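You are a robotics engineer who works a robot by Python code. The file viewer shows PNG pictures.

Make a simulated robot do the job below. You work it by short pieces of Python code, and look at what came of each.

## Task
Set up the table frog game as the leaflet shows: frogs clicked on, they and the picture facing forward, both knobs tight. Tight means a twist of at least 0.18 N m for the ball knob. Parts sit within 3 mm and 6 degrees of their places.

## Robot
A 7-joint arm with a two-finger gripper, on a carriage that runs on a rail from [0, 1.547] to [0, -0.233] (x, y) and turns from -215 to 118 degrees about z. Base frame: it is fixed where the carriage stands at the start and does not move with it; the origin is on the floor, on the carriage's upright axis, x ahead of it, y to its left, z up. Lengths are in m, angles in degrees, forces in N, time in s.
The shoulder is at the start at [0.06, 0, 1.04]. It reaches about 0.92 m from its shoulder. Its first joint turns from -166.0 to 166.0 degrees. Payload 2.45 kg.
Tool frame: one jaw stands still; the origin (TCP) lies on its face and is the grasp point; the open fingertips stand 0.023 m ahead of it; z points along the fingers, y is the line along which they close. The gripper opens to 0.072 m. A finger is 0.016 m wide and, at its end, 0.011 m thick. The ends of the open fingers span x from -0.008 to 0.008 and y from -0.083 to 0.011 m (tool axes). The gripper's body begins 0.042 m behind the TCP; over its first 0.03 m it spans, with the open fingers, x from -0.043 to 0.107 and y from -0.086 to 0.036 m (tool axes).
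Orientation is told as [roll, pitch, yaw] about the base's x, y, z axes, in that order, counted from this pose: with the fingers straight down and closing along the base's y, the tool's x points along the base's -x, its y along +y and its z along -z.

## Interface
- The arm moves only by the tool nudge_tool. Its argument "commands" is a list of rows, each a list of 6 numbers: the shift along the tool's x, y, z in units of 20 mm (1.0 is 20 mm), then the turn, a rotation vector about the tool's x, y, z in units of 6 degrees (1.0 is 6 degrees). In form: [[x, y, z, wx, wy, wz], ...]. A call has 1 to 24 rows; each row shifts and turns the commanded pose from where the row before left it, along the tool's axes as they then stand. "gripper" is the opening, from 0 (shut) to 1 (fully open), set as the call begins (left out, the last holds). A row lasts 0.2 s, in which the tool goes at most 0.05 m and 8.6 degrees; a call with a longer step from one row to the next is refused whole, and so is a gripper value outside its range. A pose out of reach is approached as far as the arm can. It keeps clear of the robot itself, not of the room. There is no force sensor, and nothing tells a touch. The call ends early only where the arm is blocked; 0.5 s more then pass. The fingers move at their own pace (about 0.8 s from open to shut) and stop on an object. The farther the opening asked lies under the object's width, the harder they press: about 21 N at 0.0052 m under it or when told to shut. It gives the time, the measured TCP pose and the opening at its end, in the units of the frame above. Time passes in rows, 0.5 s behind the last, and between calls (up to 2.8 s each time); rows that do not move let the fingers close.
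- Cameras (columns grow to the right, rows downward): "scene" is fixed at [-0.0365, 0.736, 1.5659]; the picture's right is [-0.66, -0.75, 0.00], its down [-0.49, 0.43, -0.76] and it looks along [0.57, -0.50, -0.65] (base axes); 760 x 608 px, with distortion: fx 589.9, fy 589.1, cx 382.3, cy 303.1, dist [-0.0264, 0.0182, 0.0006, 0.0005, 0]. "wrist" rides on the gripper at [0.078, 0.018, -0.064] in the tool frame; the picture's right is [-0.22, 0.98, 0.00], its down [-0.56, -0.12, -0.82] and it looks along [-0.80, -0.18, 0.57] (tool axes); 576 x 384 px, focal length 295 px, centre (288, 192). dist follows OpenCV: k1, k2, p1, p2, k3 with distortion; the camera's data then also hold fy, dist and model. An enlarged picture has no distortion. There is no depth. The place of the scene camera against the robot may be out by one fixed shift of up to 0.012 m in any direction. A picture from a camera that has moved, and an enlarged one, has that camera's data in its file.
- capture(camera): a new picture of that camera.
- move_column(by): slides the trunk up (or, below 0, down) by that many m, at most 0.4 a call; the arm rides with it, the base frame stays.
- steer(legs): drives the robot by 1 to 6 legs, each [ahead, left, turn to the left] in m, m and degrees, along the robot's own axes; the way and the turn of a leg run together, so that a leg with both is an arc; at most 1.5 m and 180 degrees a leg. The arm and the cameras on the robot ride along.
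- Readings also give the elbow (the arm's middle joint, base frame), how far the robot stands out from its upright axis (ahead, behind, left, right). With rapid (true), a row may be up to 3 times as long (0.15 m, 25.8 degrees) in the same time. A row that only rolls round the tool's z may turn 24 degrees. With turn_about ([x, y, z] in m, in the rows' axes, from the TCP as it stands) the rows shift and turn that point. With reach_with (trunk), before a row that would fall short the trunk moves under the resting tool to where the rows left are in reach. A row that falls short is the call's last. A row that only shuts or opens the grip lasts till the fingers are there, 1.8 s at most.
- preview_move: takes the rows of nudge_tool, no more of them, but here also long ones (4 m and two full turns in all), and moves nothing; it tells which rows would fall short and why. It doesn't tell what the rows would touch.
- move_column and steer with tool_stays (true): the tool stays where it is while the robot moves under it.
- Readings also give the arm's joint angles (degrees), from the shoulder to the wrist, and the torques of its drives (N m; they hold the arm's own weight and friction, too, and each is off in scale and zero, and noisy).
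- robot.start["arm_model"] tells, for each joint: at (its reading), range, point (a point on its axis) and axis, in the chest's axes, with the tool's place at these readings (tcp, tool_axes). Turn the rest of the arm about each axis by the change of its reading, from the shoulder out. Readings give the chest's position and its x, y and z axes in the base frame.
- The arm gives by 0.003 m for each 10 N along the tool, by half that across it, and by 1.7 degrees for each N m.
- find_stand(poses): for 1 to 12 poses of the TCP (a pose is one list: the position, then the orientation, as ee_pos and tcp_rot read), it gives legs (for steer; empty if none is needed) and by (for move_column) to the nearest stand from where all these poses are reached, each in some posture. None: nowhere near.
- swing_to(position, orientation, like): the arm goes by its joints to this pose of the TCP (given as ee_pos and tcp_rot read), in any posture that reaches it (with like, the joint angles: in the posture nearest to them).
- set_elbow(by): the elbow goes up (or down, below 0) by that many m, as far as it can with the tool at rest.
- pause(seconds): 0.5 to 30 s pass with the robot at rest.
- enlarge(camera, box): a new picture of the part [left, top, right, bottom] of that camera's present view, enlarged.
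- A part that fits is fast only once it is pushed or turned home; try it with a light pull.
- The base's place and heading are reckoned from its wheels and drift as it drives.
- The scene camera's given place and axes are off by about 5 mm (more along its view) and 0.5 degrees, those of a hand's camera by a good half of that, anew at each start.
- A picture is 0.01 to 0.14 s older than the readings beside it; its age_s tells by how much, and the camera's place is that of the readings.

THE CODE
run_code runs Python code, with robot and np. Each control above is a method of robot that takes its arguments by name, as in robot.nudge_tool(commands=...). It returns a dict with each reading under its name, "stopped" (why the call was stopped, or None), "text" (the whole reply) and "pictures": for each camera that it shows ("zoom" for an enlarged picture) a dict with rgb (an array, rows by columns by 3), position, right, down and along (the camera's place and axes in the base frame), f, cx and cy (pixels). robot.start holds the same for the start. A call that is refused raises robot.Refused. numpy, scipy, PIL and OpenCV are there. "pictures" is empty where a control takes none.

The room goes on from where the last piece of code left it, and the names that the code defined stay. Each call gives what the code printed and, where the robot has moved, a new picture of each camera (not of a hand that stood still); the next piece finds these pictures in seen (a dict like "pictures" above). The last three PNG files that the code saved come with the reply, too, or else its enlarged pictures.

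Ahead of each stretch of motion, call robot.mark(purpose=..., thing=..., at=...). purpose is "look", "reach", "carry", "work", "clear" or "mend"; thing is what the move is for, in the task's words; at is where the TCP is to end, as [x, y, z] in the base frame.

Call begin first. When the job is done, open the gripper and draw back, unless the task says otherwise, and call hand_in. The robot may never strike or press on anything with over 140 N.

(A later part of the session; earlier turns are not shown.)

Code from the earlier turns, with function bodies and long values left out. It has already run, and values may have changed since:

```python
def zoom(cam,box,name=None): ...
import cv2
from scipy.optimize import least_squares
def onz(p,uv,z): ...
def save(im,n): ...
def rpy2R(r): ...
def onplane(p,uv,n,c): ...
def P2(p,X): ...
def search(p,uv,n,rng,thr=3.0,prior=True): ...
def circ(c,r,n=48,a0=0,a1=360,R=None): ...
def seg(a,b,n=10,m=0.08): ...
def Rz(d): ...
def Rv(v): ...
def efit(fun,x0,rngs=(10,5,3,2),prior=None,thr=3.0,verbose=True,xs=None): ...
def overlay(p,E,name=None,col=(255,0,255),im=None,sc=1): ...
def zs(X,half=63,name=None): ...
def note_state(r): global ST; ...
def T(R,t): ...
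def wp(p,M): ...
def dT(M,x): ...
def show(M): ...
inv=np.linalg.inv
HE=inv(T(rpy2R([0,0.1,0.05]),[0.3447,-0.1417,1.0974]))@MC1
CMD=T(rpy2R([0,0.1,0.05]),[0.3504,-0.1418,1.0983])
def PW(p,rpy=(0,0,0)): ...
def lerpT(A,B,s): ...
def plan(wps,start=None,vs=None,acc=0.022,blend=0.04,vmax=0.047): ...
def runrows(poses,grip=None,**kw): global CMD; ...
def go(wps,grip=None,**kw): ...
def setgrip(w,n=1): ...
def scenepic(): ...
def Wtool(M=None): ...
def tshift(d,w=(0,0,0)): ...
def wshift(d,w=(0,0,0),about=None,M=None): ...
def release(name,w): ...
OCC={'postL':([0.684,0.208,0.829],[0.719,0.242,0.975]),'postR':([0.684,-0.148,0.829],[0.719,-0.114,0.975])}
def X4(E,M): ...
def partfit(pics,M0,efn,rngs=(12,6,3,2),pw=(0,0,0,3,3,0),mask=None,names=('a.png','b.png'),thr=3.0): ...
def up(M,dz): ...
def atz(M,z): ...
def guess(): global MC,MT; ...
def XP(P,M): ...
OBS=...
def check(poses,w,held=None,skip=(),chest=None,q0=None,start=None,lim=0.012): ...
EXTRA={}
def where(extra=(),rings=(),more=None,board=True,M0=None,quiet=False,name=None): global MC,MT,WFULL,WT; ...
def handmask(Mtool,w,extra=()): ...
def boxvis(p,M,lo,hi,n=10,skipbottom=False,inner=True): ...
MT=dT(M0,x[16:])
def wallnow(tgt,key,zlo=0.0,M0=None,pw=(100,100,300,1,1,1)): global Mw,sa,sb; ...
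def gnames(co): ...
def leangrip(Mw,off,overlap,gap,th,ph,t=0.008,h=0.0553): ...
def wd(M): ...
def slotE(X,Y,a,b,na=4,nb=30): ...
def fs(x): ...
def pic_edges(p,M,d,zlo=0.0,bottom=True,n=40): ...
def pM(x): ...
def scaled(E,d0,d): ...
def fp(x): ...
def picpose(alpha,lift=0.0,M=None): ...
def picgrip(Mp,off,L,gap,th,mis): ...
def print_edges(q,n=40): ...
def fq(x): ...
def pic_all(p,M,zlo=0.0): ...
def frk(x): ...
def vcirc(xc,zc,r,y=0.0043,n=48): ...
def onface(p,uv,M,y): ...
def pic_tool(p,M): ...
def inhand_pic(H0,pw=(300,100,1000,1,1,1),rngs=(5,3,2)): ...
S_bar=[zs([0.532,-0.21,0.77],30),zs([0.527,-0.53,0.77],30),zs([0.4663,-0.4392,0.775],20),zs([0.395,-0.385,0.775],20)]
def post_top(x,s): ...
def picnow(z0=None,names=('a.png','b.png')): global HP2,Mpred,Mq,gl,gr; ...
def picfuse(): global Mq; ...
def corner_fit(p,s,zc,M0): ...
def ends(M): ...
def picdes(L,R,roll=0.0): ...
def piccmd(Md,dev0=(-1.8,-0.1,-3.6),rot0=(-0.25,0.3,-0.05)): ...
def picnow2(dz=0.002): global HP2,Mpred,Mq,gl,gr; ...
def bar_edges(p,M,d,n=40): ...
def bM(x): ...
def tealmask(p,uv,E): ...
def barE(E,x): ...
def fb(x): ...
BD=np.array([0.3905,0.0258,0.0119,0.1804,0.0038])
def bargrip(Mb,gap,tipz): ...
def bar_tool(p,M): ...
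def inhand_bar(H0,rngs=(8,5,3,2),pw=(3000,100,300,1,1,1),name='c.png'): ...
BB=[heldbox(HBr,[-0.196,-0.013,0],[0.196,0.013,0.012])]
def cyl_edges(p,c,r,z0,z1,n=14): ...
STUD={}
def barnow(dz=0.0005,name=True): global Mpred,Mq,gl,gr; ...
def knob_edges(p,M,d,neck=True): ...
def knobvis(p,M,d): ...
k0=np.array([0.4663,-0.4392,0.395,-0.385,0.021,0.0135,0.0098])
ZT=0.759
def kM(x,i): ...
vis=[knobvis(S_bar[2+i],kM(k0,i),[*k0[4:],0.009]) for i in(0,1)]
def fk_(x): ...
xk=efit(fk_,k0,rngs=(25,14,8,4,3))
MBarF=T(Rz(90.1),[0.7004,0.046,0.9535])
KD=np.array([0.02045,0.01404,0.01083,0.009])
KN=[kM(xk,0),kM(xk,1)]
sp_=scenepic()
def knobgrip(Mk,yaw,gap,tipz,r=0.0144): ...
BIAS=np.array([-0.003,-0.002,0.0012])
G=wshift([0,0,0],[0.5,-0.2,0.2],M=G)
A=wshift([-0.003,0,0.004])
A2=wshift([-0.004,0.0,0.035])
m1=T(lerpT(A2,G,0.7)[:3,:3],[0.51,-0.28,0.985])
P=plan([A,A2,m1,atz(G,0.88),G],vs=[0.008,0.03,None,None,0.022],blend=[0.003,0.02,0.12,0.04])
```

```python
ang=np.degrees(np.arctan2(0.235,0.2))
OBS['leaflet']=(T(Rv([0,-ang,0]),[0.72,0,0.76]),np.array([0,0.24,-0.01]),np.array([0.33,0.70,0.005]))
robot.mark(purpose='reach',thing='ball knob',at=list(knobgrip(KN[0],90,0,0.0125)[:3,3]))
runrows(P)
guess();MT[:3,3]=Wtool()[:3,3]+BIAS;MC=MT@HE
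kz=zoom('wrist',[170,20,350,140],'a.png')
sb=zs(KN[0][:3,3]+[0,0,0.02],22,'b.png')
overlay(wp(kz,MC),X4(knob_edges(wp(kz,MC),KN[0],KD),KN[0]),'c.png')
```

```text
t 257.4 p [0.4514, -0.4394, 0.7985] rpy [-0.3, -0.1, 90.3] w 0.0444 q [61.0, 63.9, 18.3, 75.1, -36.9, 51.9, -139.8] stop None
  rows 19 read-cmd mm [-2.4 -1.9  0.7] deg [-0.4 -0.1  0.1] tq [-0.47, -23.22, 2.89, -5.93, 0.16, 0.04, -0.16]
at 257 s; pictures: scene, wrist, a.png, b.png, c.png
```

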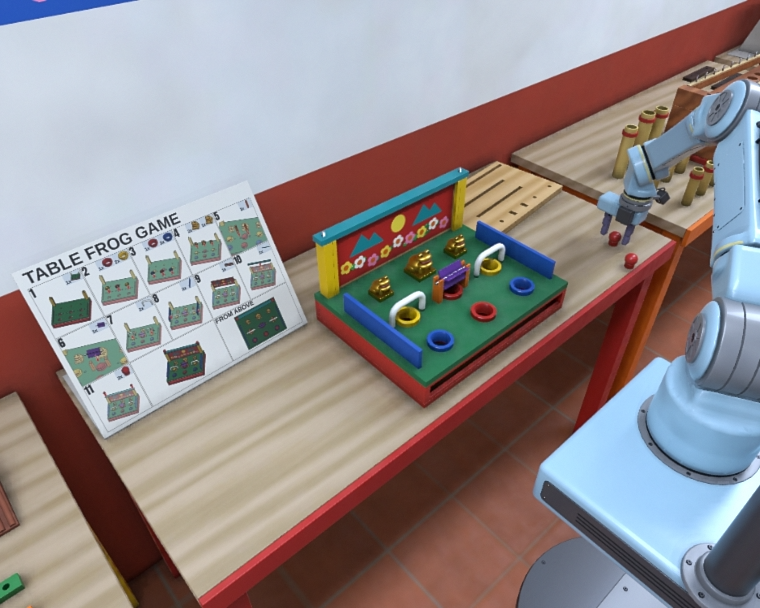

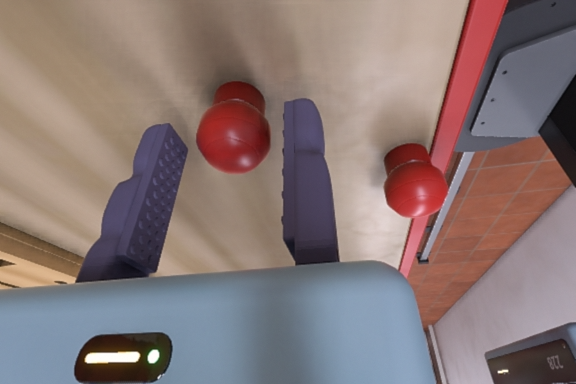

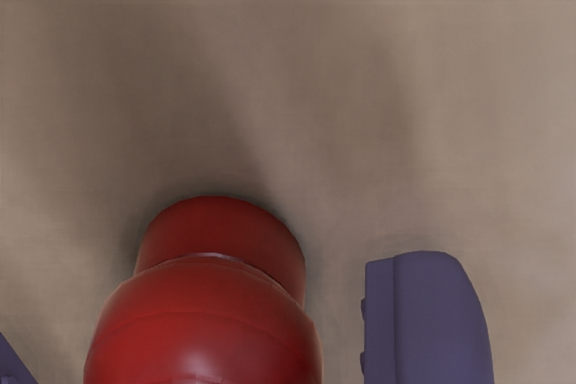

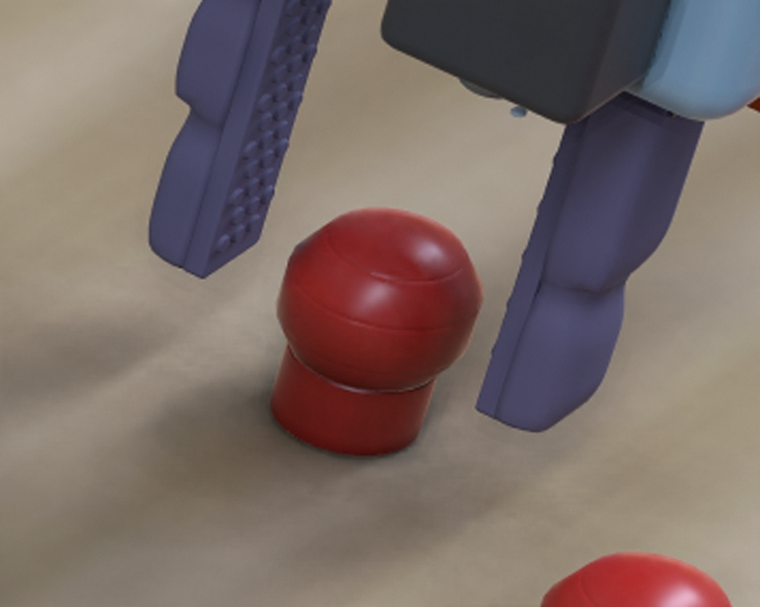

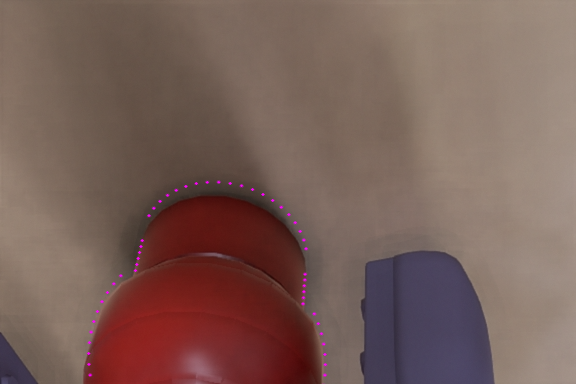

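```python
from scipy.spatial import ConvexHull
def redcontour(p,seed,thr=None):
    im=cv2.GaussianBlur(p['rgb'].astype(np.float32),(0,0),1.0)
    s=(im[...,0]-im[...,1]*0.6-im[...,2]*0.4)/(im.sum(2)+20)
    m=(s>0.17).astype(np.uint8);m=cv2.morphologyEx(m,cv2.MORPH_CLOSE,np.ones((5,5),np.uint8))
    cs,_=cv2.findContours(m,cv2.RETR_EXTERNAL,cv2.CHAIN_APPROX_NONE)
    c=max(cs,key=lambda c:cv2.pointPolygonTest(c,(float(seed[0]),float(seed[1])),True))
    return c[:,0,:].astype(float)+0.5
def lathe_sil(p,M,prof,n=72,step=6):
    """silhouette edges of a convex lathe body; prof rows (z,r)"""
    t=np.linspace(0,2*np.pi,n,endpoint=False);P3=np.vstack([np.c_[r*np.cos(t),r*np.sin(t),np.full(n,z)] for z,r in prof])
    uv=P2(p,XP(P3,M));h=ConvexHull(uv).vertices;return P3[h],uv[h]
def polyd(poly,q):
    a=poly;b=np.roll(poly,-1,0);d=b-a;nrm=np.c_[d[:,1],-d[:,0]]/np.linalg.norm(d,axis=1)[:,None]
    return ((q[:,None,:]-a[None])*nrm[None]).sum(2).max(1)
def knobres(p,M,prof,rn,q):
    d1=polyd(lathe_sil(p,M,prof)[1],q);d2=polyd(lathe_sil(p,M,[(0.0,rn-0.0003),(0.0004,rn),(0.0105,rn)])[1],q);return np.minimum(d1,d2)
def refine(p,c,rng=3):
    c=c[::4];d=np.roll(c,-2,0)-np.roll(c,2,0);n=np.c_[d[:,1],-d[:,0]];n/=np.linalg.norm(n,axis=1)[:,None]+1e-9
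    off,ok=search(p,c,n,rng,2.0);return (c+n*off[:,None])[ok]
kz=zoom('wrist',[160,75,310,175]);kw=wp(kz,MC);kz2=wp(zoom('wrist',[350,135,482,223]),MC)
sK=[sb,zs(KN[1][:3,3]+[0,0,0.02],11)]
cen=lambda p,M:P2(p,XP(np.array([[0,0,0.02]]),M))[0]
Q=[refine(p,redcontour(p,cen(p,M))) for p,M in((sK[0],KN[0]),(sK[1],KN[1]),(kw,KN[0]),(kz2,KN[1]))]
Q[1]=Q[1][np.linalg.norm(Q[1]-cen(sK[1],KN[1]),axis=1)<175];Q[3]=Q[3][Q[3][:,0]<cen(kz2,KN[1])[0]+20]
y0=np.array([0.4664,-0.43945,0.3937,-0.3883, 0,0,0, 0.0108, 0.0100,0.0108, 0.0150,0.0135, 0.0215,0.0144, 0.0290,0.0118, 0.0335,0.005])
def unpack(y): return [T(np.eye(3),[y[0],y[1],ZT]),T(np.eye(3),[y[2],y[3],ZT])],T(np.eye(3),y[4:7])@MC,y[7],y[8:].reshape(-1,2)
def rs(y):
    Ks,M,rn,prof=unpack(y)
    return np.concatenate([knobres(sK[0],Ks[0],prof,rn,Q[0]),knobres(sK[1],Ks[1],prof,rn,Q[1]),knobres(wp(kz,M),Ks[0],prof,rn,Q[2]),knobres(wp(kz2,M),Ks[1],prof,rn,Q[3]),(y-y0)*200])
s_=least_squares(rs,y0,loss='soft_l1',f_scale=0.7,x_scale=1e-3,diff_step=None,max_nfev=60);y=s_.x
print((y*1000).round(2),np.sqrt(np.mean(s_.fun**2)))
Ks,Mc,KRN,KPROF=unpack(y)
def knobover(p,M,name=None):
    im=p['rgb'].copy()
    for pr in(KPROF,[(0.0,KRN-0.0003),(0.0004,KRN),(0.0105,KRN)]): cv2.polylines(im,[np.round((lathe_sil(p,M,pr)[1]-0.5)*16).astype(np.int32)],True,(0,255,255),1,cv2.LINE_AA,4)
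    if name: save(im,name)
    return im
knobover(sK[0],Ks[0],'a.png');knobover(wp(kz,Mc),Ks[0],'b.png')
MT=Mc@inv(HE);MC=Mc;print(show(MT),'true-cmd',(MT[:3,3]-Wtool()[:3,3])*1000,'knob base in tool',(inv(MT)@Ks[0])[:3,3]*1000)
overlay(sb,X4(boxvis(sb,MT,[-0.008,0,0.0],[0.008,0.0001,0.023],n=10),MT),'c.png')
```

```text
[ 466.28 -439.14  393.6  -387.92   -0.5    -0.41   -1.29   10.86   10.36   10.14   16.77   13.7    24.52   13.93   29.97   10.6    31.22    9.42] 1.4988970583911598
[ 445.5  -439.87  797.71   -0.3    -0.1    90.3 ] true-cmd [-3.5015 -2.4117 -0.0945] knob base in tool [ -0.5484 -20.5878  38.8149]
at 257 s; pictures: a.png, b.png, c.png
```

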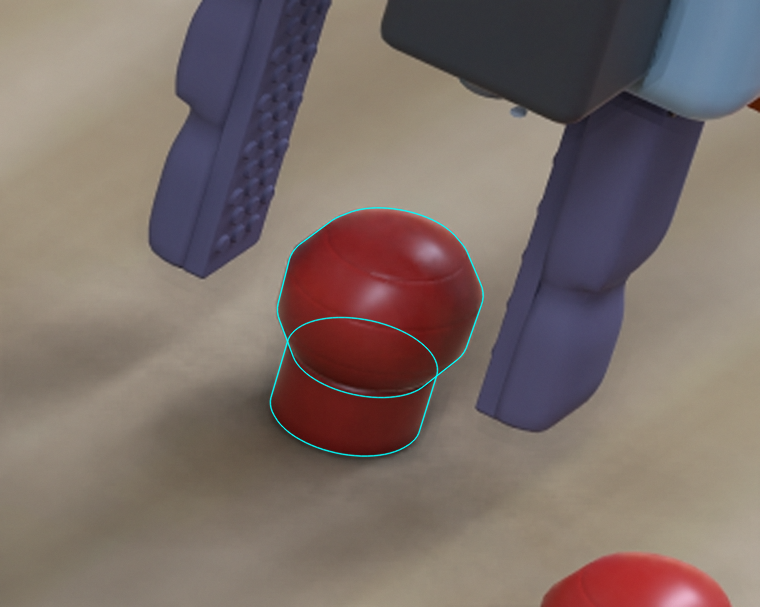

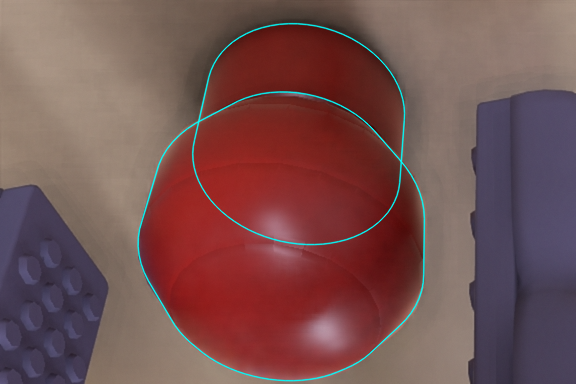

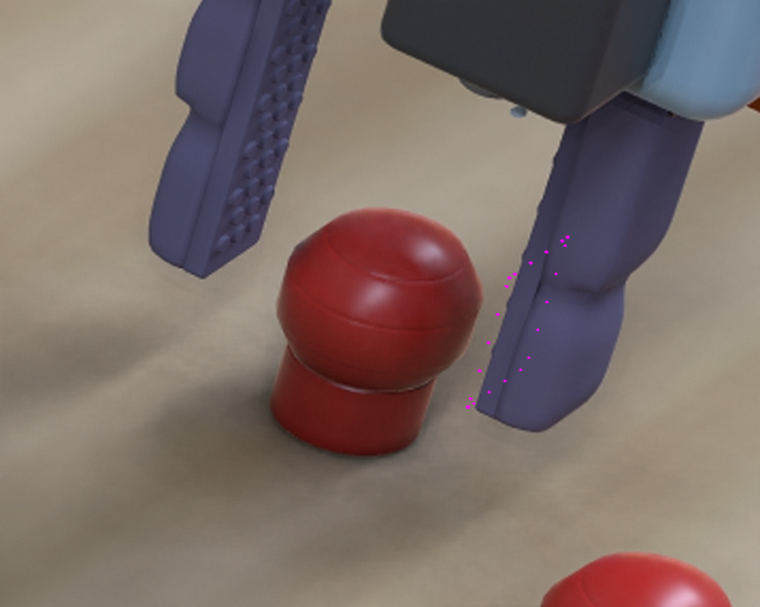

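```python
KPROF=np.array([[0.01036,0.01014],[0.01677,0.01378],[0.02452,0.01388],[0.02997,0.0106],[0.03122,0.00942]])
KN=Ks
def knob_in_tool(H0,tilt=False,name='c.png',box=(170,70,320,170),pw=2.0):
    p=wp(zoom('wrist',list(box)),HE);q=refine(p,redcontour(p,cen(p,H0)));w=ST['grip_width']
    # drop contour points that lie on the fingers' outlines
    d0=knobres(p,H0,KPROF,KRN,q)
    im=p['rgb'].astype(float);c=cen(p,H0);n=(q-c)/np.linalg.norm(q-c,axis=1)[:,None];o=np.clip(np.round(q+6*n).astype(int),0,[575,383]);col=im[o[:,1],o[:,0]]
    ok=~((col[:,2]>1.12*col[:,1])&(col[:,2]>col[:,0])&(col[:,0]>0.85*col[:,1]))
    q=q[ok];cb=XP(np.array([[0,0,0.0206]]),H0)[0]
    def Mx(x):
        R=Rv([x[3],x[4],0]);return T(R@H0[:3,:3],cb+x[:3]/1000+R@(H0[:3,3]-cb))
    x=np.zeros(5)
    for fs_ in(3,0.7):
        s=least_squares(lambda x:np.r_[knobres(p,Mx(x),KPROF,KRN,q),x[:3]*0.3,x[3:]*(pw if tilt else 300)],x,loss='cauchy',f_scale=fs_,diff_step=None,max_nfev=40);x=s.x
    H=Mx(x);im=knobover(p,H)
    for u,v in q: cv2.circle(im,(int(u),int(v)),1,(255,255,0),-1)
    if name: save(im,name)
    print('ball in tool',(XP(np.array([[0,0,0.0206]]),H)[0]*1000).round(2),'axis tilt (deg to x,y)',np.degrees(H[:2,2]).round(2),'n',len(q),'med %.2f'%np.median(abs(s.fun[:len(q)])));return H
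HK=knob_in_tool(inv(MT)@KN[0],box=(160,75,310,175),name=None)
b=XP(np.array([[0,0,0.0206]]),HK)[0];d=b-np.array([0,-0.0143,0.0145]);print(d*1000)
A=tshift(d*[0.8,0.97,0.9])
go([A],vs=[0.004])
HK=knob_in_tool(T(np.eye(3),-d)@HK)
```

```text
ball in tool [ -0.53 -20.68  18.19] axis tilt (deg to x,y) [-0.1 -0.3] n 210 med 0.61
[-0.5343 -6.3841  3.6908]
t 258.2 p [0.4587, -0.44, 0.7952] rpy [-0.3, -0.1, 90.3] w 0.0444 q [60.3, 64.8, 18.2, 73.6, -37.0, 52.5, -139.8] stop None
  rows 3 read-cmd mm [-1.3 -3.   0.7] deg [-0.4 -0.1  0.1] tq [-0.65, -23.92, 2.52, -5.98, 0.13, -0.05, -0.07]
ball in tool [ -0.39 -13.85  13.77] axis tilt (deg to x,y) [-0.1 -0.3] n 151 med 0.62
at 258 s; pictures: scene, wrist, c.png
```

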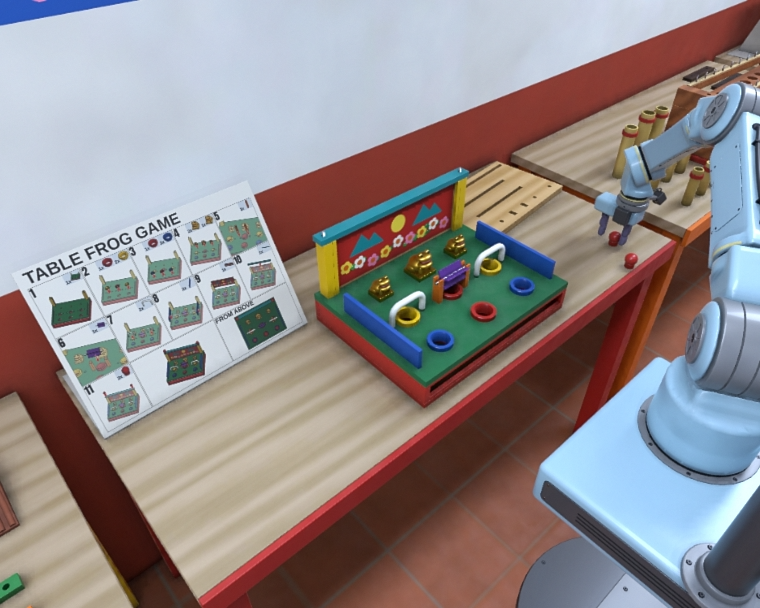

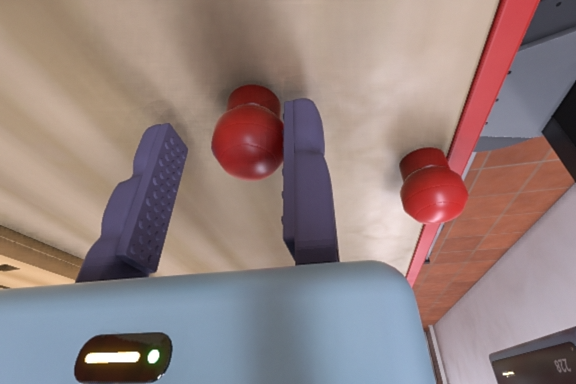

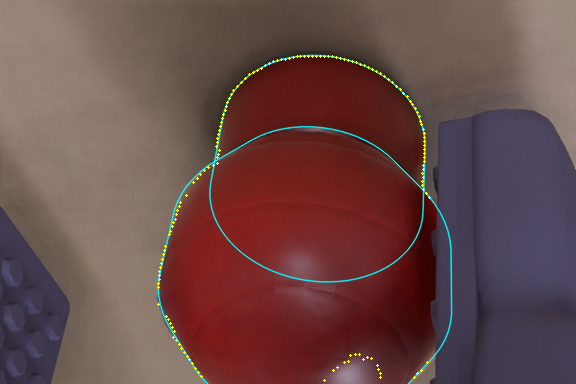

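```python
setgrip(0.0)
HK=knob_in_tool(HK,tilt=True,box=(175,78,331,182))
sb=zs(KN[0][:3,3]+[0,0,0.02],22,'b.png')
KPTS=np.vstack([circ([0,0,z],r,12)[:,:3] for z,r in((0,0.011),(0.017,0.014),(0.025,0.014))])
OBS.pop('knob1')
ZB=0.9655
OBS['studL']=(np.eye(4),np.r_[STUD['L']-0.003,0.95],np.r_[STUD['L']+0.003,0.975]);OBS['studR']=(np.eye(4),np.r_[STUD['R']-0.003,0.95],np.r_[STUD['R']+0.003,0.975])
def knobpose(k,yaw,z,H=None):
    H=HK if H is None else H;R=rpy2R([0,0,yaw]);return PW(np.r_[STUD[k],z]-R@H[:3,3],R)
BIAS2=np.array([-0.0018,-0.0005,-0.003])
Gt=knobpose('R',132,0.981);Gt[:3,3]-=BIAS2;print(show(Gt))
P=plan([up(CMD,0.03),T(lerpT(CMD,Gt,0.3)[:3,:3],[0.50,-0.38,0.97]),atz(Gt,1.06),Gt],vs=[0.02,None,None,0.02],blend=[0.01,0.08,0.03])
m=check(P,0.028,held=XP(KPTS,HK),lim=0.03)
```

```text
t 259.0 p [0.4596, -0.4386, 0.7953] rpy [-0.3, -0.1, 90.2] w 0.0265 q [60.3, 64.7, 18.2, 73.7, -37.0, 52.6, -139.9] stop None
  rows 1 read-cmd mm [-0.4 -1.6  0.8] deg [-0.4 -0.1 -0. ] tq [-0.93, -23.43, 2.71, -5.9, 0.16, -0.18, -0.04]
ball in tool [ -1.02 -13.4   15.18] axis tilt (deg to x,y) [-1.24 -0.64] n 148 med 0.40
[ 697.2  -142.89 1019.78    0.      0.    132.  ]
15 rows; ik err 0.0000 q end [  21.   53.   11.   55.  -35.   88. -170.] min q4 52 min|q6| 53 q7 range -172.0 -143.0
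  close: [(('held', 'table'), np.float64(2.4), 0), (('held', 'studR'), np.float64(10.5), 14), (('fix', 'table'), np.float64(15.1), 0), (('mov', 'table'), np.float64(15.3), 0), (('held', 'topbar'), np.float64(18.2), 14), (('fix', 'studR'), np.float64(23.0), 14), (('mov', 'studR'), np.float64(25.1), 14)]
at 259 s; pictures: scene, wrist, c.png, b.png
```

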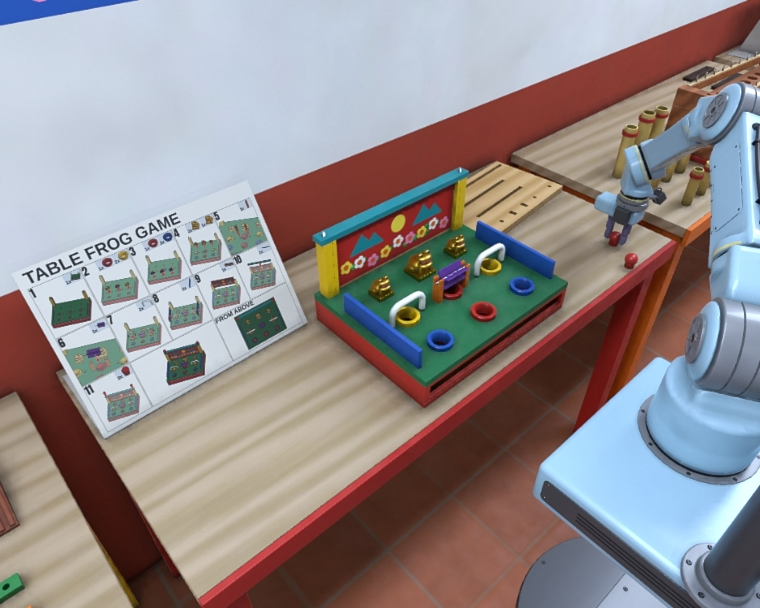

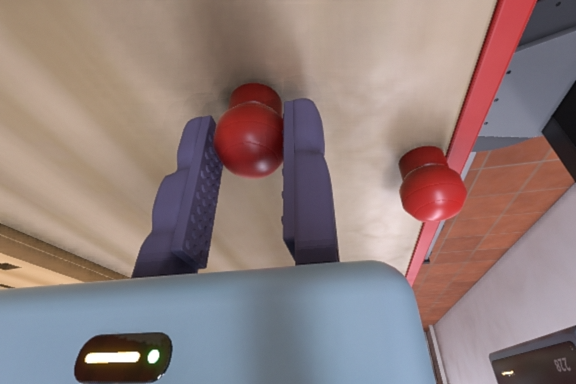

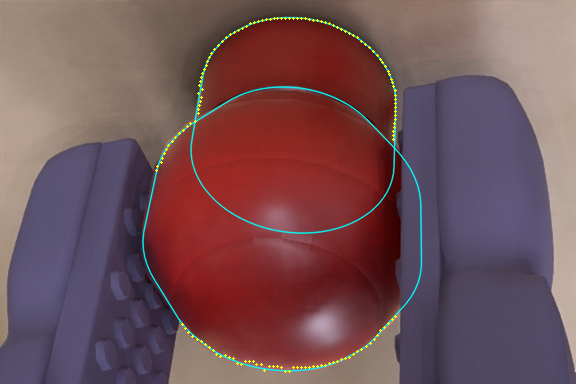

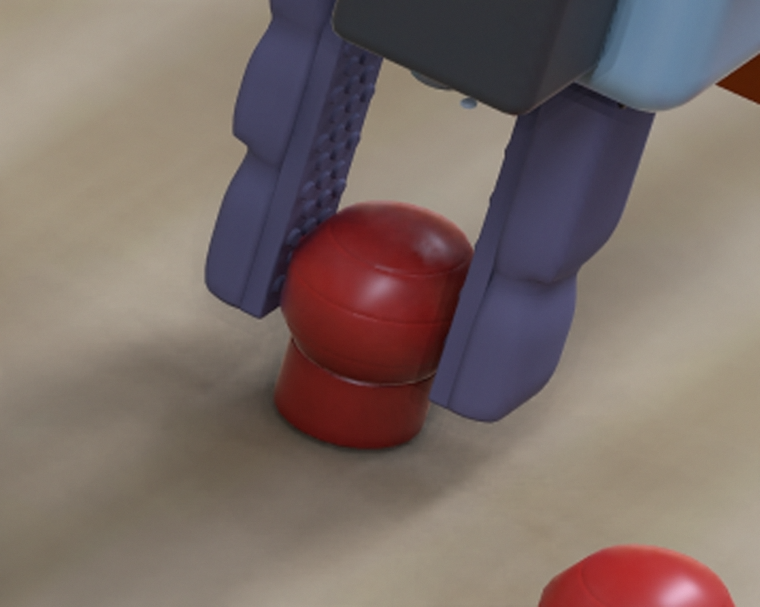

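```python
HK=knob_in_tool(T(rpy2R([0,0,0]).T,[-0.0004,-0.0133,0.035]),tilt=False,box=(175,78,331,182),name=None)
Gt=knobpose('R',124,0.9805);Gt[:3,3]-=BIAS2;Gt=wshift([0,0,0],[0.2,-0.05,0],M=Gt);print(show(Gt))
P=plan([up(CMD,0.03),T(lerpT(CMD,Gt,0.25)[:3,:3],[0.50,-0.38,0.97]),atz(Gt,1.06),Gt],vs=[0.02,None,None,0.02],blend=[0.01,0.08,0.03])
m=check(P,0.028,held=XP(KPTS,HK),lim=0.03)
robot.mark(purpose='carry',thing='ball knob',at=list(Gt[:3,3]-[0,0,0.008]))
runrows(P)
KB=[([-0.016,-0.029,0.0],[0.016,0.001,0.037])]
where(extra=KB,name='a.png')
HK=knob_in_tool(HK,tilt=False,box=(175,78,331,182))
sb=zs(np.r_[STUD['R'],0.985],18,'b.png')
print('knob base - stud',((MT@HK)[:3,3]-np.r_[STUD['R'],ZB])*1000)
```

```text
ball in tool [ -0.6  -13.17  14.96] axis tilt (deg to x,y) [-0.  0.] n 149 med 0.63
[ 696.02 -141.52 1019.06   -0.15   -0.14  124.  ]
15 rows; ik err 0.0000 q end [  21.   52.   11.   55.  -34.   87. -161.] min q4 53 min|q6| 53 q7 range -164.0 -143.0
  close: [(('held', 'table'), np.float64(2.7), 0), (('held', 'studR'), np.float64(10.0), 14), (('fix', 'table'), np.float64(15.2), 0), (('mov', 'table'), np.float64(15.3), 0), (('held', 'topbar'), np.float64(18.0), 14), (('fix', 'studR'), np.float64(22.3), 14), (('mov', 'studR'), np.float64(24.6), 14)]
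t 262.4 p [0.6942, -0.1418, 1.0196] rpy [0.0, 0.1, 123.7] w 0.0265 q [27.2, 53.3, 25.3, 56.3, -46.9, 88.2, -155.1] stop None
  rows 15 read-cmd mm [-1.8 -0.3  0.5] deg [-0.28 -0.01 -0.3 ] tq [-0.46, -23.95, 3.04, -7.11, 0.24, -0.16, -0.05]
n 575 rms 0.42
tool W [ 688.19 -142.75 1017.07    0.16    0.16  123.68] true-cmd [-3.03 -1.23 -1.99] [-0.42  0.09 -0.32] sd [0.03 0.03 0.06 0.01 0.01 0.01]
ball in tool [ -1.06 -13.51  15.76] axis tilt (deg to x,y) [ 0. -0.] n 170 med 1.01
knob base - stud [-1.1793 -0.3555 15.1757]
at 262 s; pictures: scene, wrist, a.png, c.png, b.png
```

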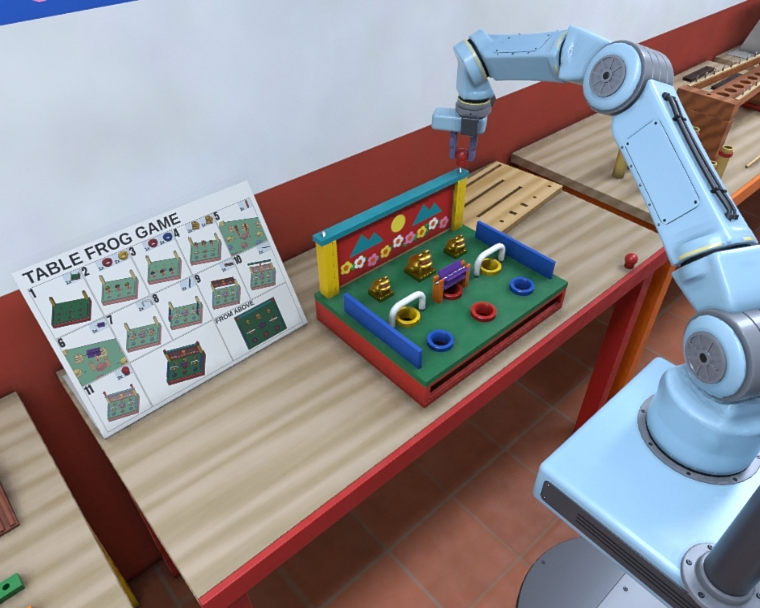

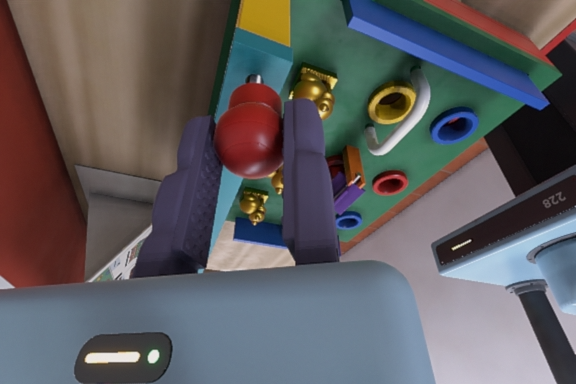

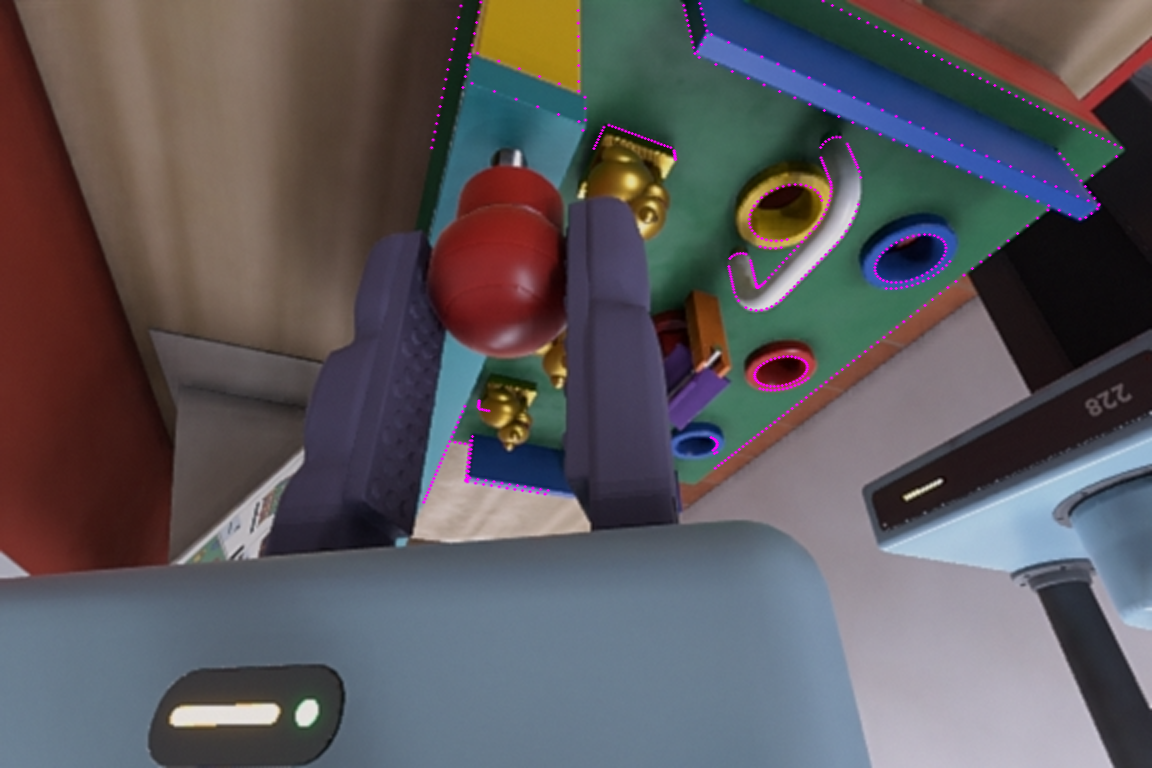

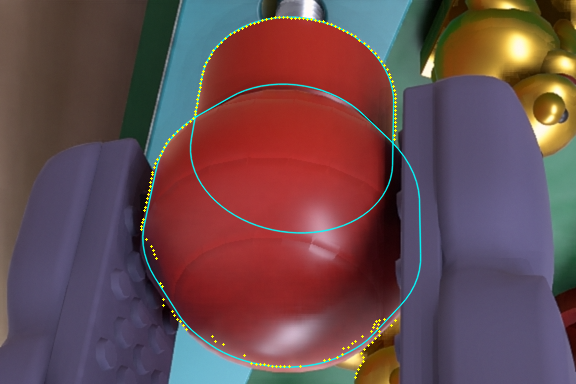

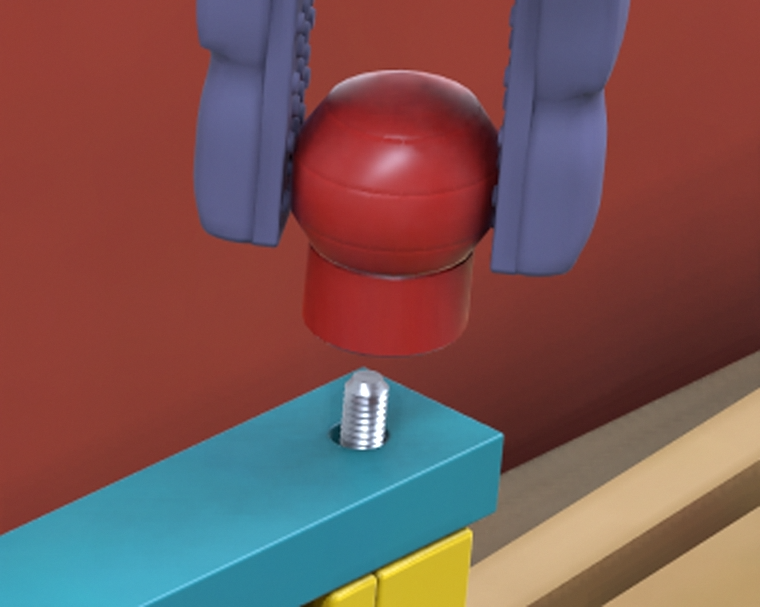

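```python
NECK=[(0.0,KRN-0.0003),(0.0004,KRN),(0.0105,KRN)]
def knobE(p,M):
    out=[]
    for pr,other in((KPROF,NECK),(NECK,KPROF)):
        P3,uv=lathe_sil(p,M,pr,n=120);Pn=np.roll(P3,-1,0);L=np.linalg.norm(Pn-P3,axis=1);cum=np.r_[0,np.cumsum(L)]
        s=np.arange(0,cum[-1],0.0009);i=np.searchsorted(cum,s,side='right')-1;X=P3[i]+(Pn[i]-P3[i])*((s-cum[i])/L[i])[:,None];D=(Pn[i]-P3[i])/L[i][:,None]
        ok=polyd(lathe_sil(p,M,other)[1],P2(p,XP(X,M)))>3
        out.append(np.hstack([X,D])[ok])
    return np.vstack(out)
def knobnow(k,H=None,pw=(100,100,100,2,2,100),reg=True,show_=True,rngs=(12,6,3,2)):
    global sb,kw,Mk,HKm
    if reg: where(extra=KB,quiet=True)
    H=HK if H is None else H;Mp=MT@H
    sb=zs(np.r_[STUD[k],Mp[2,3]+0.008],18);kw=wp(zoom('wrist',[175,60,355,180]),MC);hm=handmask(MT,ST['grip_width'])
    Mk=partfit([sb,kw],Mp,knobE,rngs=rngs,pw=pw,mask=lambda p,uv,E:hm(p,uv,E),names=(None,None))
    HKm=inv(MT)@Mk
    print('knob base - stud/bar top',((Mk[:3,3]-np.r_[STUD[k],ZB])*1000).round(2),'axis',np.degrees(Mk[:2,2]).round(2),'ball in tool',(XP(np.array([[0,0,0.0206]]),HKm)[0]*1000).round(2))
    if show_:
        for p,n in((sb,'a.png'),(kw,'b.png')):
            overlay(p,cyl_edges(p,STUD[k],0.0029,ZB,ZB+0.008),n,col=(255,255,0),im=overlay(p,X4(knobE(p,Mk),Mk)))
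    return Mk
HK=T(rpy2R([0,0,0]).T,[-0.0005,-0.0132,0.0352])
knobnow('R',reg=False)
for z in(0.974,0.975): print(z,(onz(sb,[365,374],z)*1000).round(2))
```

```text
n 212 rms 0.51
part [ 698.95 -135.77  982.59] [  0.45  -0.16 123.68] moved [ 0.08 -0.62  0.76  0.1   0.42  0.  ] sd [0.02 0.03 0.01 0.11 0.06 0.01]
knob base - stud/bar top [-1.05 -1.61 17.09] axis [0.46 0.12] ball in tool [  0.18 -13.03  13.85]
0.974 [ 707.29 -141.71  974.  ]
0.975 [ 706.02 -140.22  975.  ]
at 262 s; pictures: a.png, b.png
```

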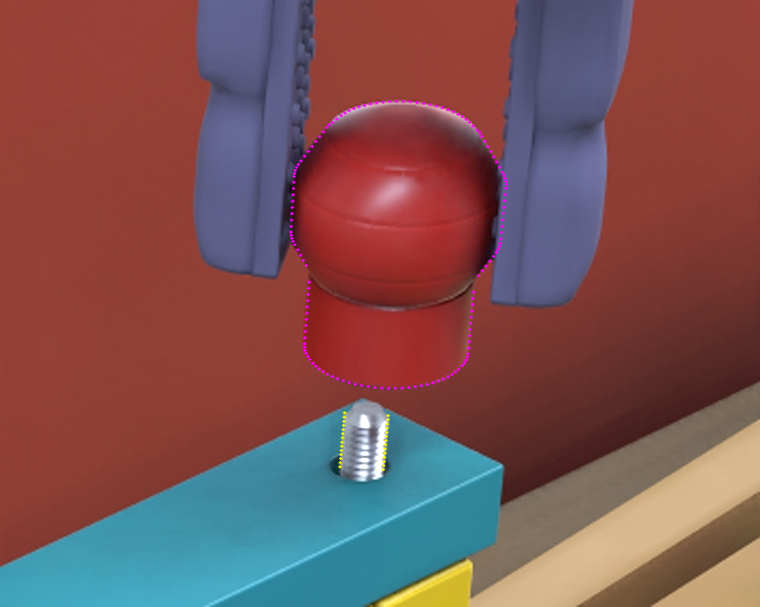

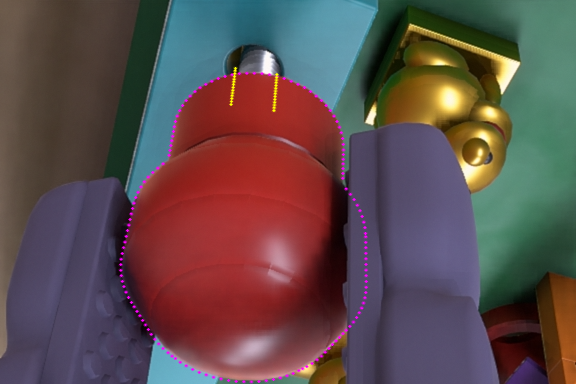

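```python
ZB=0.965;BD[2]=0.012
gl=zs([0.70,0.222,0.96],24);gr=zs([0.70,-0.130,0.96],20)
def be_(p,M): 
    E=bar_edges(p,M,BD,n=130)[:-48];return E[(E[:,2]>0.001)]
MBarF=partfit([gl,gr],T(Rz(90.1),[0.7008,0.0456,0.953]),be_,rngs=(8,5,3,2),pw=(100,100,50000,100,100,1),names=(None,None))
OBS['topbar']=(MBarF,np.array([-0.195,-0.013,0]),np.array([0.195,0.013,0.012]))
def nearreg(k,name=None,stud=True):
    global MT,MC
    s=1 if k=='L' else -1;L,w,h=BD[:3];e=0.0002
    ps=[zoom('wrist',[170,0,350,120]),zoom('wrist',[150,100,360,270-30])]
    Ef=np.vstack([seg([s*0.05,y,h-e],[s*(L/2-0.001),y,h-e],120,0) for y in(w/2-e,-w/2+e)]+[seg([s*(L/2-e),-w/2,h-e],[s*(L/2-e),w/2,h-e],24,0.05)])
    M0=MT.copy();q0=wp(ps[0],MC);hm=handmask(M0,ST['grip_width'],KB)
    E=X4(Ef,MBarF)
    if stud: E=np.vstack([E,cyl_edges(q0,STUD[k],0.0029,ZB,ZB+0.005,12)])
    E=E[hm(q0,None,E)|((E[:,2]>=ZB)&(np.linalg.norm(E[:,:2]-STUD[k],axis=1)<0.004)&(E[:,2]<ZB+0.0025))]
    f=lambda x:[(wp(p,dT(M0,x)@HE),E) for p in ps]
    x=efit(f,np.zeros(6),rngs=(10,6,3,2),prior=lambda x:np.r_[x[:3]*500,x[3:]*40])
    MT=dT(M0,x);MC=MT@HE;print('near shift',(x*[1e3,1e3,1e3,1,1,1]).round(2),'true-cmd',((MT[:3,3]-Wtool()[:3,3])*1000).round(2))
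    if name: overlay(wp(ps[0],MC),E,name)
nearreg('R','c.png')
knobnow('R',reg=False)
```

```text
n 106 rms 0.46
part [701.06  45.43 953.  ] [-0.    0.   89.99] moved [ 0.26 -0.17  0.   -0.   -0.   -0.11] sd [0.02 0.03 0.01 0.   0.   0.01]
n 69 rms 0.18
near shift [ 0.17  0.88 -3.02 -0.   -0.   -0.  ] true-cmd [-2.86 -0.34 -5.01]
n 133 rms 0.47
part [ 699.06 -134.57  979.04] [  0.42   0.12 123.68] moved [ 0.03 -0.31  0.22 -0.12  0.24  0.  ] sd [0.02 0.03 0.02 0.1  0.06 0.  ]
knob base - stud/bar top [-0.94 -0.41 14.04] axis [0.28 0.33] ball in tool [ -0.22 -13.15  14.38]
at 262 s; pictures: c.png, a.png, b.png
```

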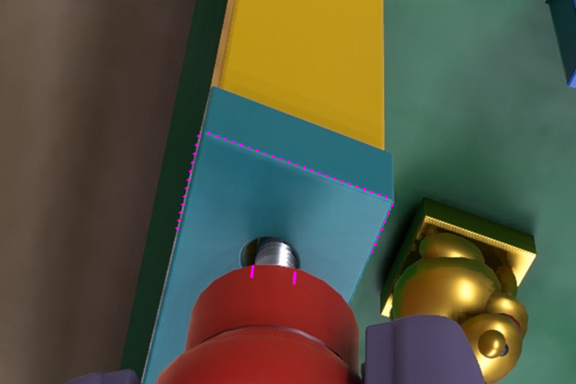

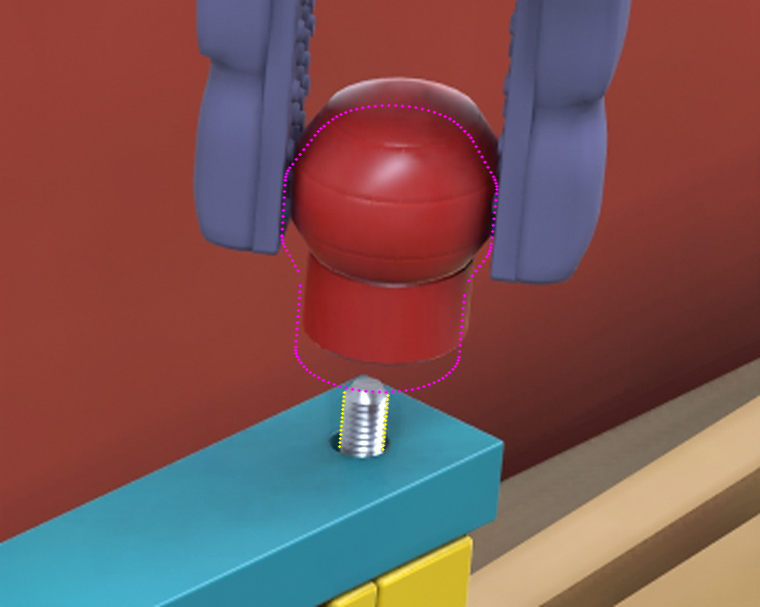

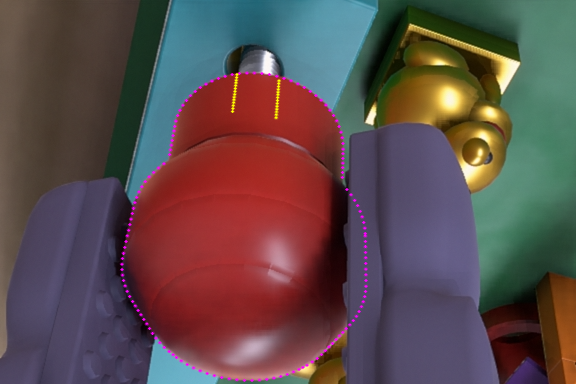

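```python
def nearreg(k,name=None,stud=True):
    global MT,MC
    s=1 if k=='L' else -1;L,w,h=BD[:3];e=0.0002
    ps=[zoom('wrist',[170,0,350,120]),zoom('wrist',[150,100,360,240]),zoom('wrist',[222,50,294,98])]
    Ef=np.vstack([seg([s*0.05,y,h-e],[s*(L/2-0.001),y,h-e],120,0) for y in(w/2-e,-w/2+e)]+[seg([s*(L/2-e),-w/2,h-e],[s*(L/2-e),w/2,h-e],24,0.05)])
    M0=MT.copy();q0=wp(ps[0],MC);hm=handmask(M0,ST['grip_width'],KB)
    E=X4(Ef,MBarF);E=E[hm(q0,None,E)]
    if stud:
        Es=np.vstack([cyl_edges(q0,STUD[k],0.0029,ZB-0.002,ZB+0.005,16),X4(circ([s*BD[3],0,h],BD[4],40,0,360),MBarF)])
        Mk_=M0@HK;uv=P2(q0,Es[:,:3]);ok=np.minimum(polyd(lathe_sil(q0,Mk_,NECK)[1],uv),polyd(lathe_sil(q0,Mk_,KPROF)[1],uv))>2
        E=np.vstack([E,Es[ok]])
    f=lambda x:[(wp(p,dT(M0,x)@HE),E) for p in ps]
    x=efit(f,np.zeros(6),rngs=(8,5,3,2),prior=lambda x:np.r_[x[:2]*300,x[2]*1e5,x[3:]*100])
    MT=dT(M0,x);MC=MT@HE;print('near shift',(x*[1e3,1e3,1e3,1,1,1]).round(2),'true-cmd',((MT[:3,3]-Wtool()[:3,3])*1000).round(2))
    if name: save(np.vstack([overlay(wp(p,MC),E) for p in(ps[0],ps[2])]),name)
where(extra=KB,quiet=True)
nearreg('R','c.png')
knobnow('R',reg=False)
```

```text
tool W [ 688.31 -142.47 1017.46    0.17    0.23  123.72] true-cmd [-2.91 -0.95 -1.6 ] [-0.48  0.06 -0.28] sd [0.04 0.04 0.07 0.01 0.01 0.01]
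n 163 rms 0.55
near shift [ 0.59 -1.35 -0.   -0.   -0.   -0.  ] true-cmd [-2.32 -2.3  -1.6 ]
n 222 rms 0.48
part [ 699.6  -136.46  982.3 ] [  0.59   0.23 123.72] moved [ 0.01 -0.21  0.09 -0.24  0.35  0.  ] sd [0.02 0.02 0.01 0.09 0.06 0.  ]
knob base - stud/bar top [-0.4 -2.3 17.3] axis [0.37 0.52] ball in tool [ -0.32 -13.24  14.52]
at 262 s; pictures: c.png, a.png, b.png
```

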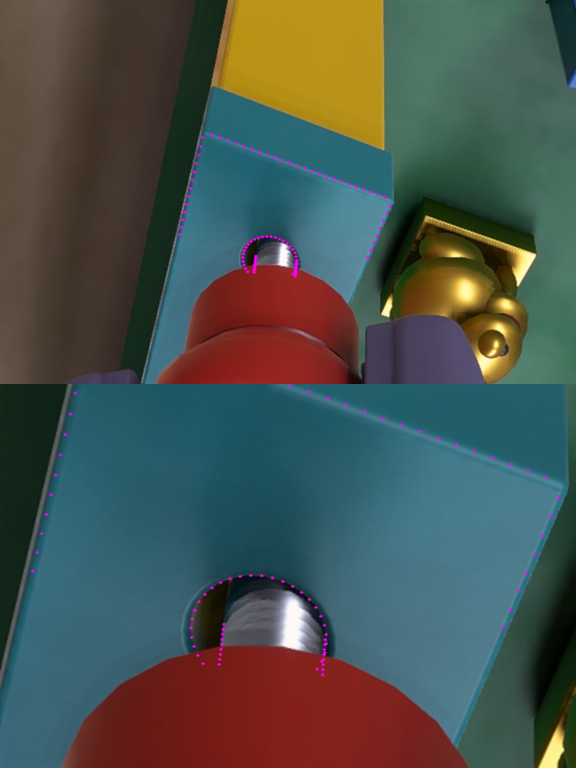

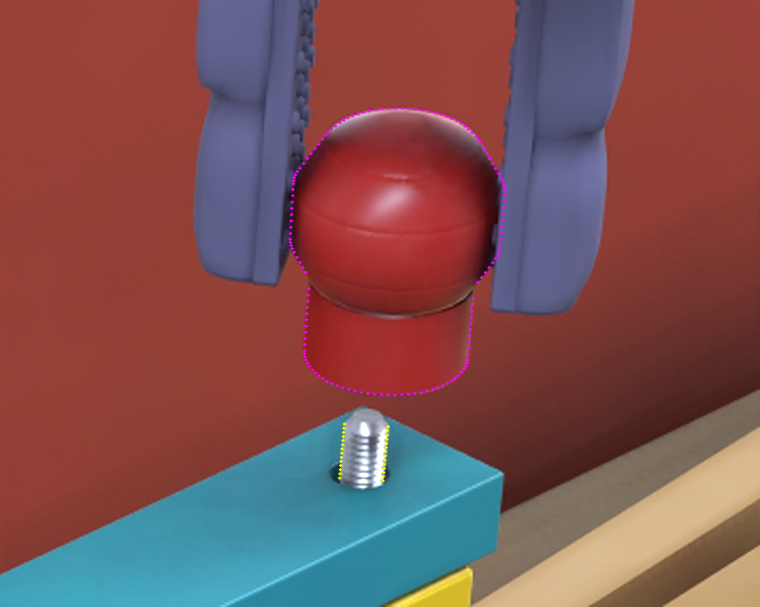

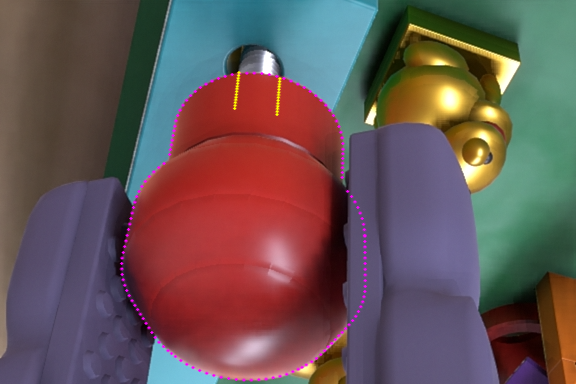

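```python
HK=HKm.copy()
A=wshift([0.0005,0.0018,-0.0066],[0.35,-0.2,0],about=Mk[:3,3]-MT[:3,3]+CMD[:3,3])
runrows([lerpT(CMD,A,0.6),A])
where(extra=KB,quiet=True);knobnow('R',reg=False,show_=False)
nearreg('R','c.png');knobnow('R',reg=False)
```

```text
t 263.2 p [0.6949, -0.1403, 1.0118] rpy [-0.5, 0.1, 124.1] w 0.0265 q [27.4, 53.6, 25.7, 57.3, -46.3, 86.5, -154.6] stop None
  rows 2 read-cmd mm [-1.5 -0.4 -0.6] deg [-0.35 -0.22  0.1 ] tq [-1.04, -23.46, 2.89, -7.59, 0.14, 0.08, -0.11]
tool W [ 689.27 -140.7  1009.96   -0.33    0.06  124.14] true-cmd [-2.32 -0.76 -2.42] [-0.41 -0.06  0.14] sd [0.03 0.04 0.07 0.01 0.01 0.01]
n 208 rms 0.52
part [ 699.96 -133.69  975.44] [  0.2   -0.16 124.14] moved [-0.15 -0.69  0.52  0.12  0.21 -0.  ] sd [0.02 0.03 0.01 0.11 0.08 0.01]
knob base - stud/bar top [-0.04  0.47 10.44] axis [ 0.26 -0.02] ball in tool [  0.24 -12.77  13.99]
n 84 rms 0.43
near shift [-0.04 -1.06 -0.   -0.   -0.    0.  ] true-cmd [-2.36 -1.83 -2.42]
n 214 rms 0.50
part [ 700.17 -134.22  975.18] [  0.07   0.16 124.14] moved [ 0.1  -0.15  0.26 -0.08 -0.07 -0.  ] sd [0.02 0.03 0.01 0.11 0.07 0.01]
knob base - stud/bar top [ 0.17 -0.06 10.18] axis [-0.03  0.18] ball in tool [ -0.18 -13.23  14.26]
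at 263 s; pictures: scene, wrist, c.png, a.png, b.png
```

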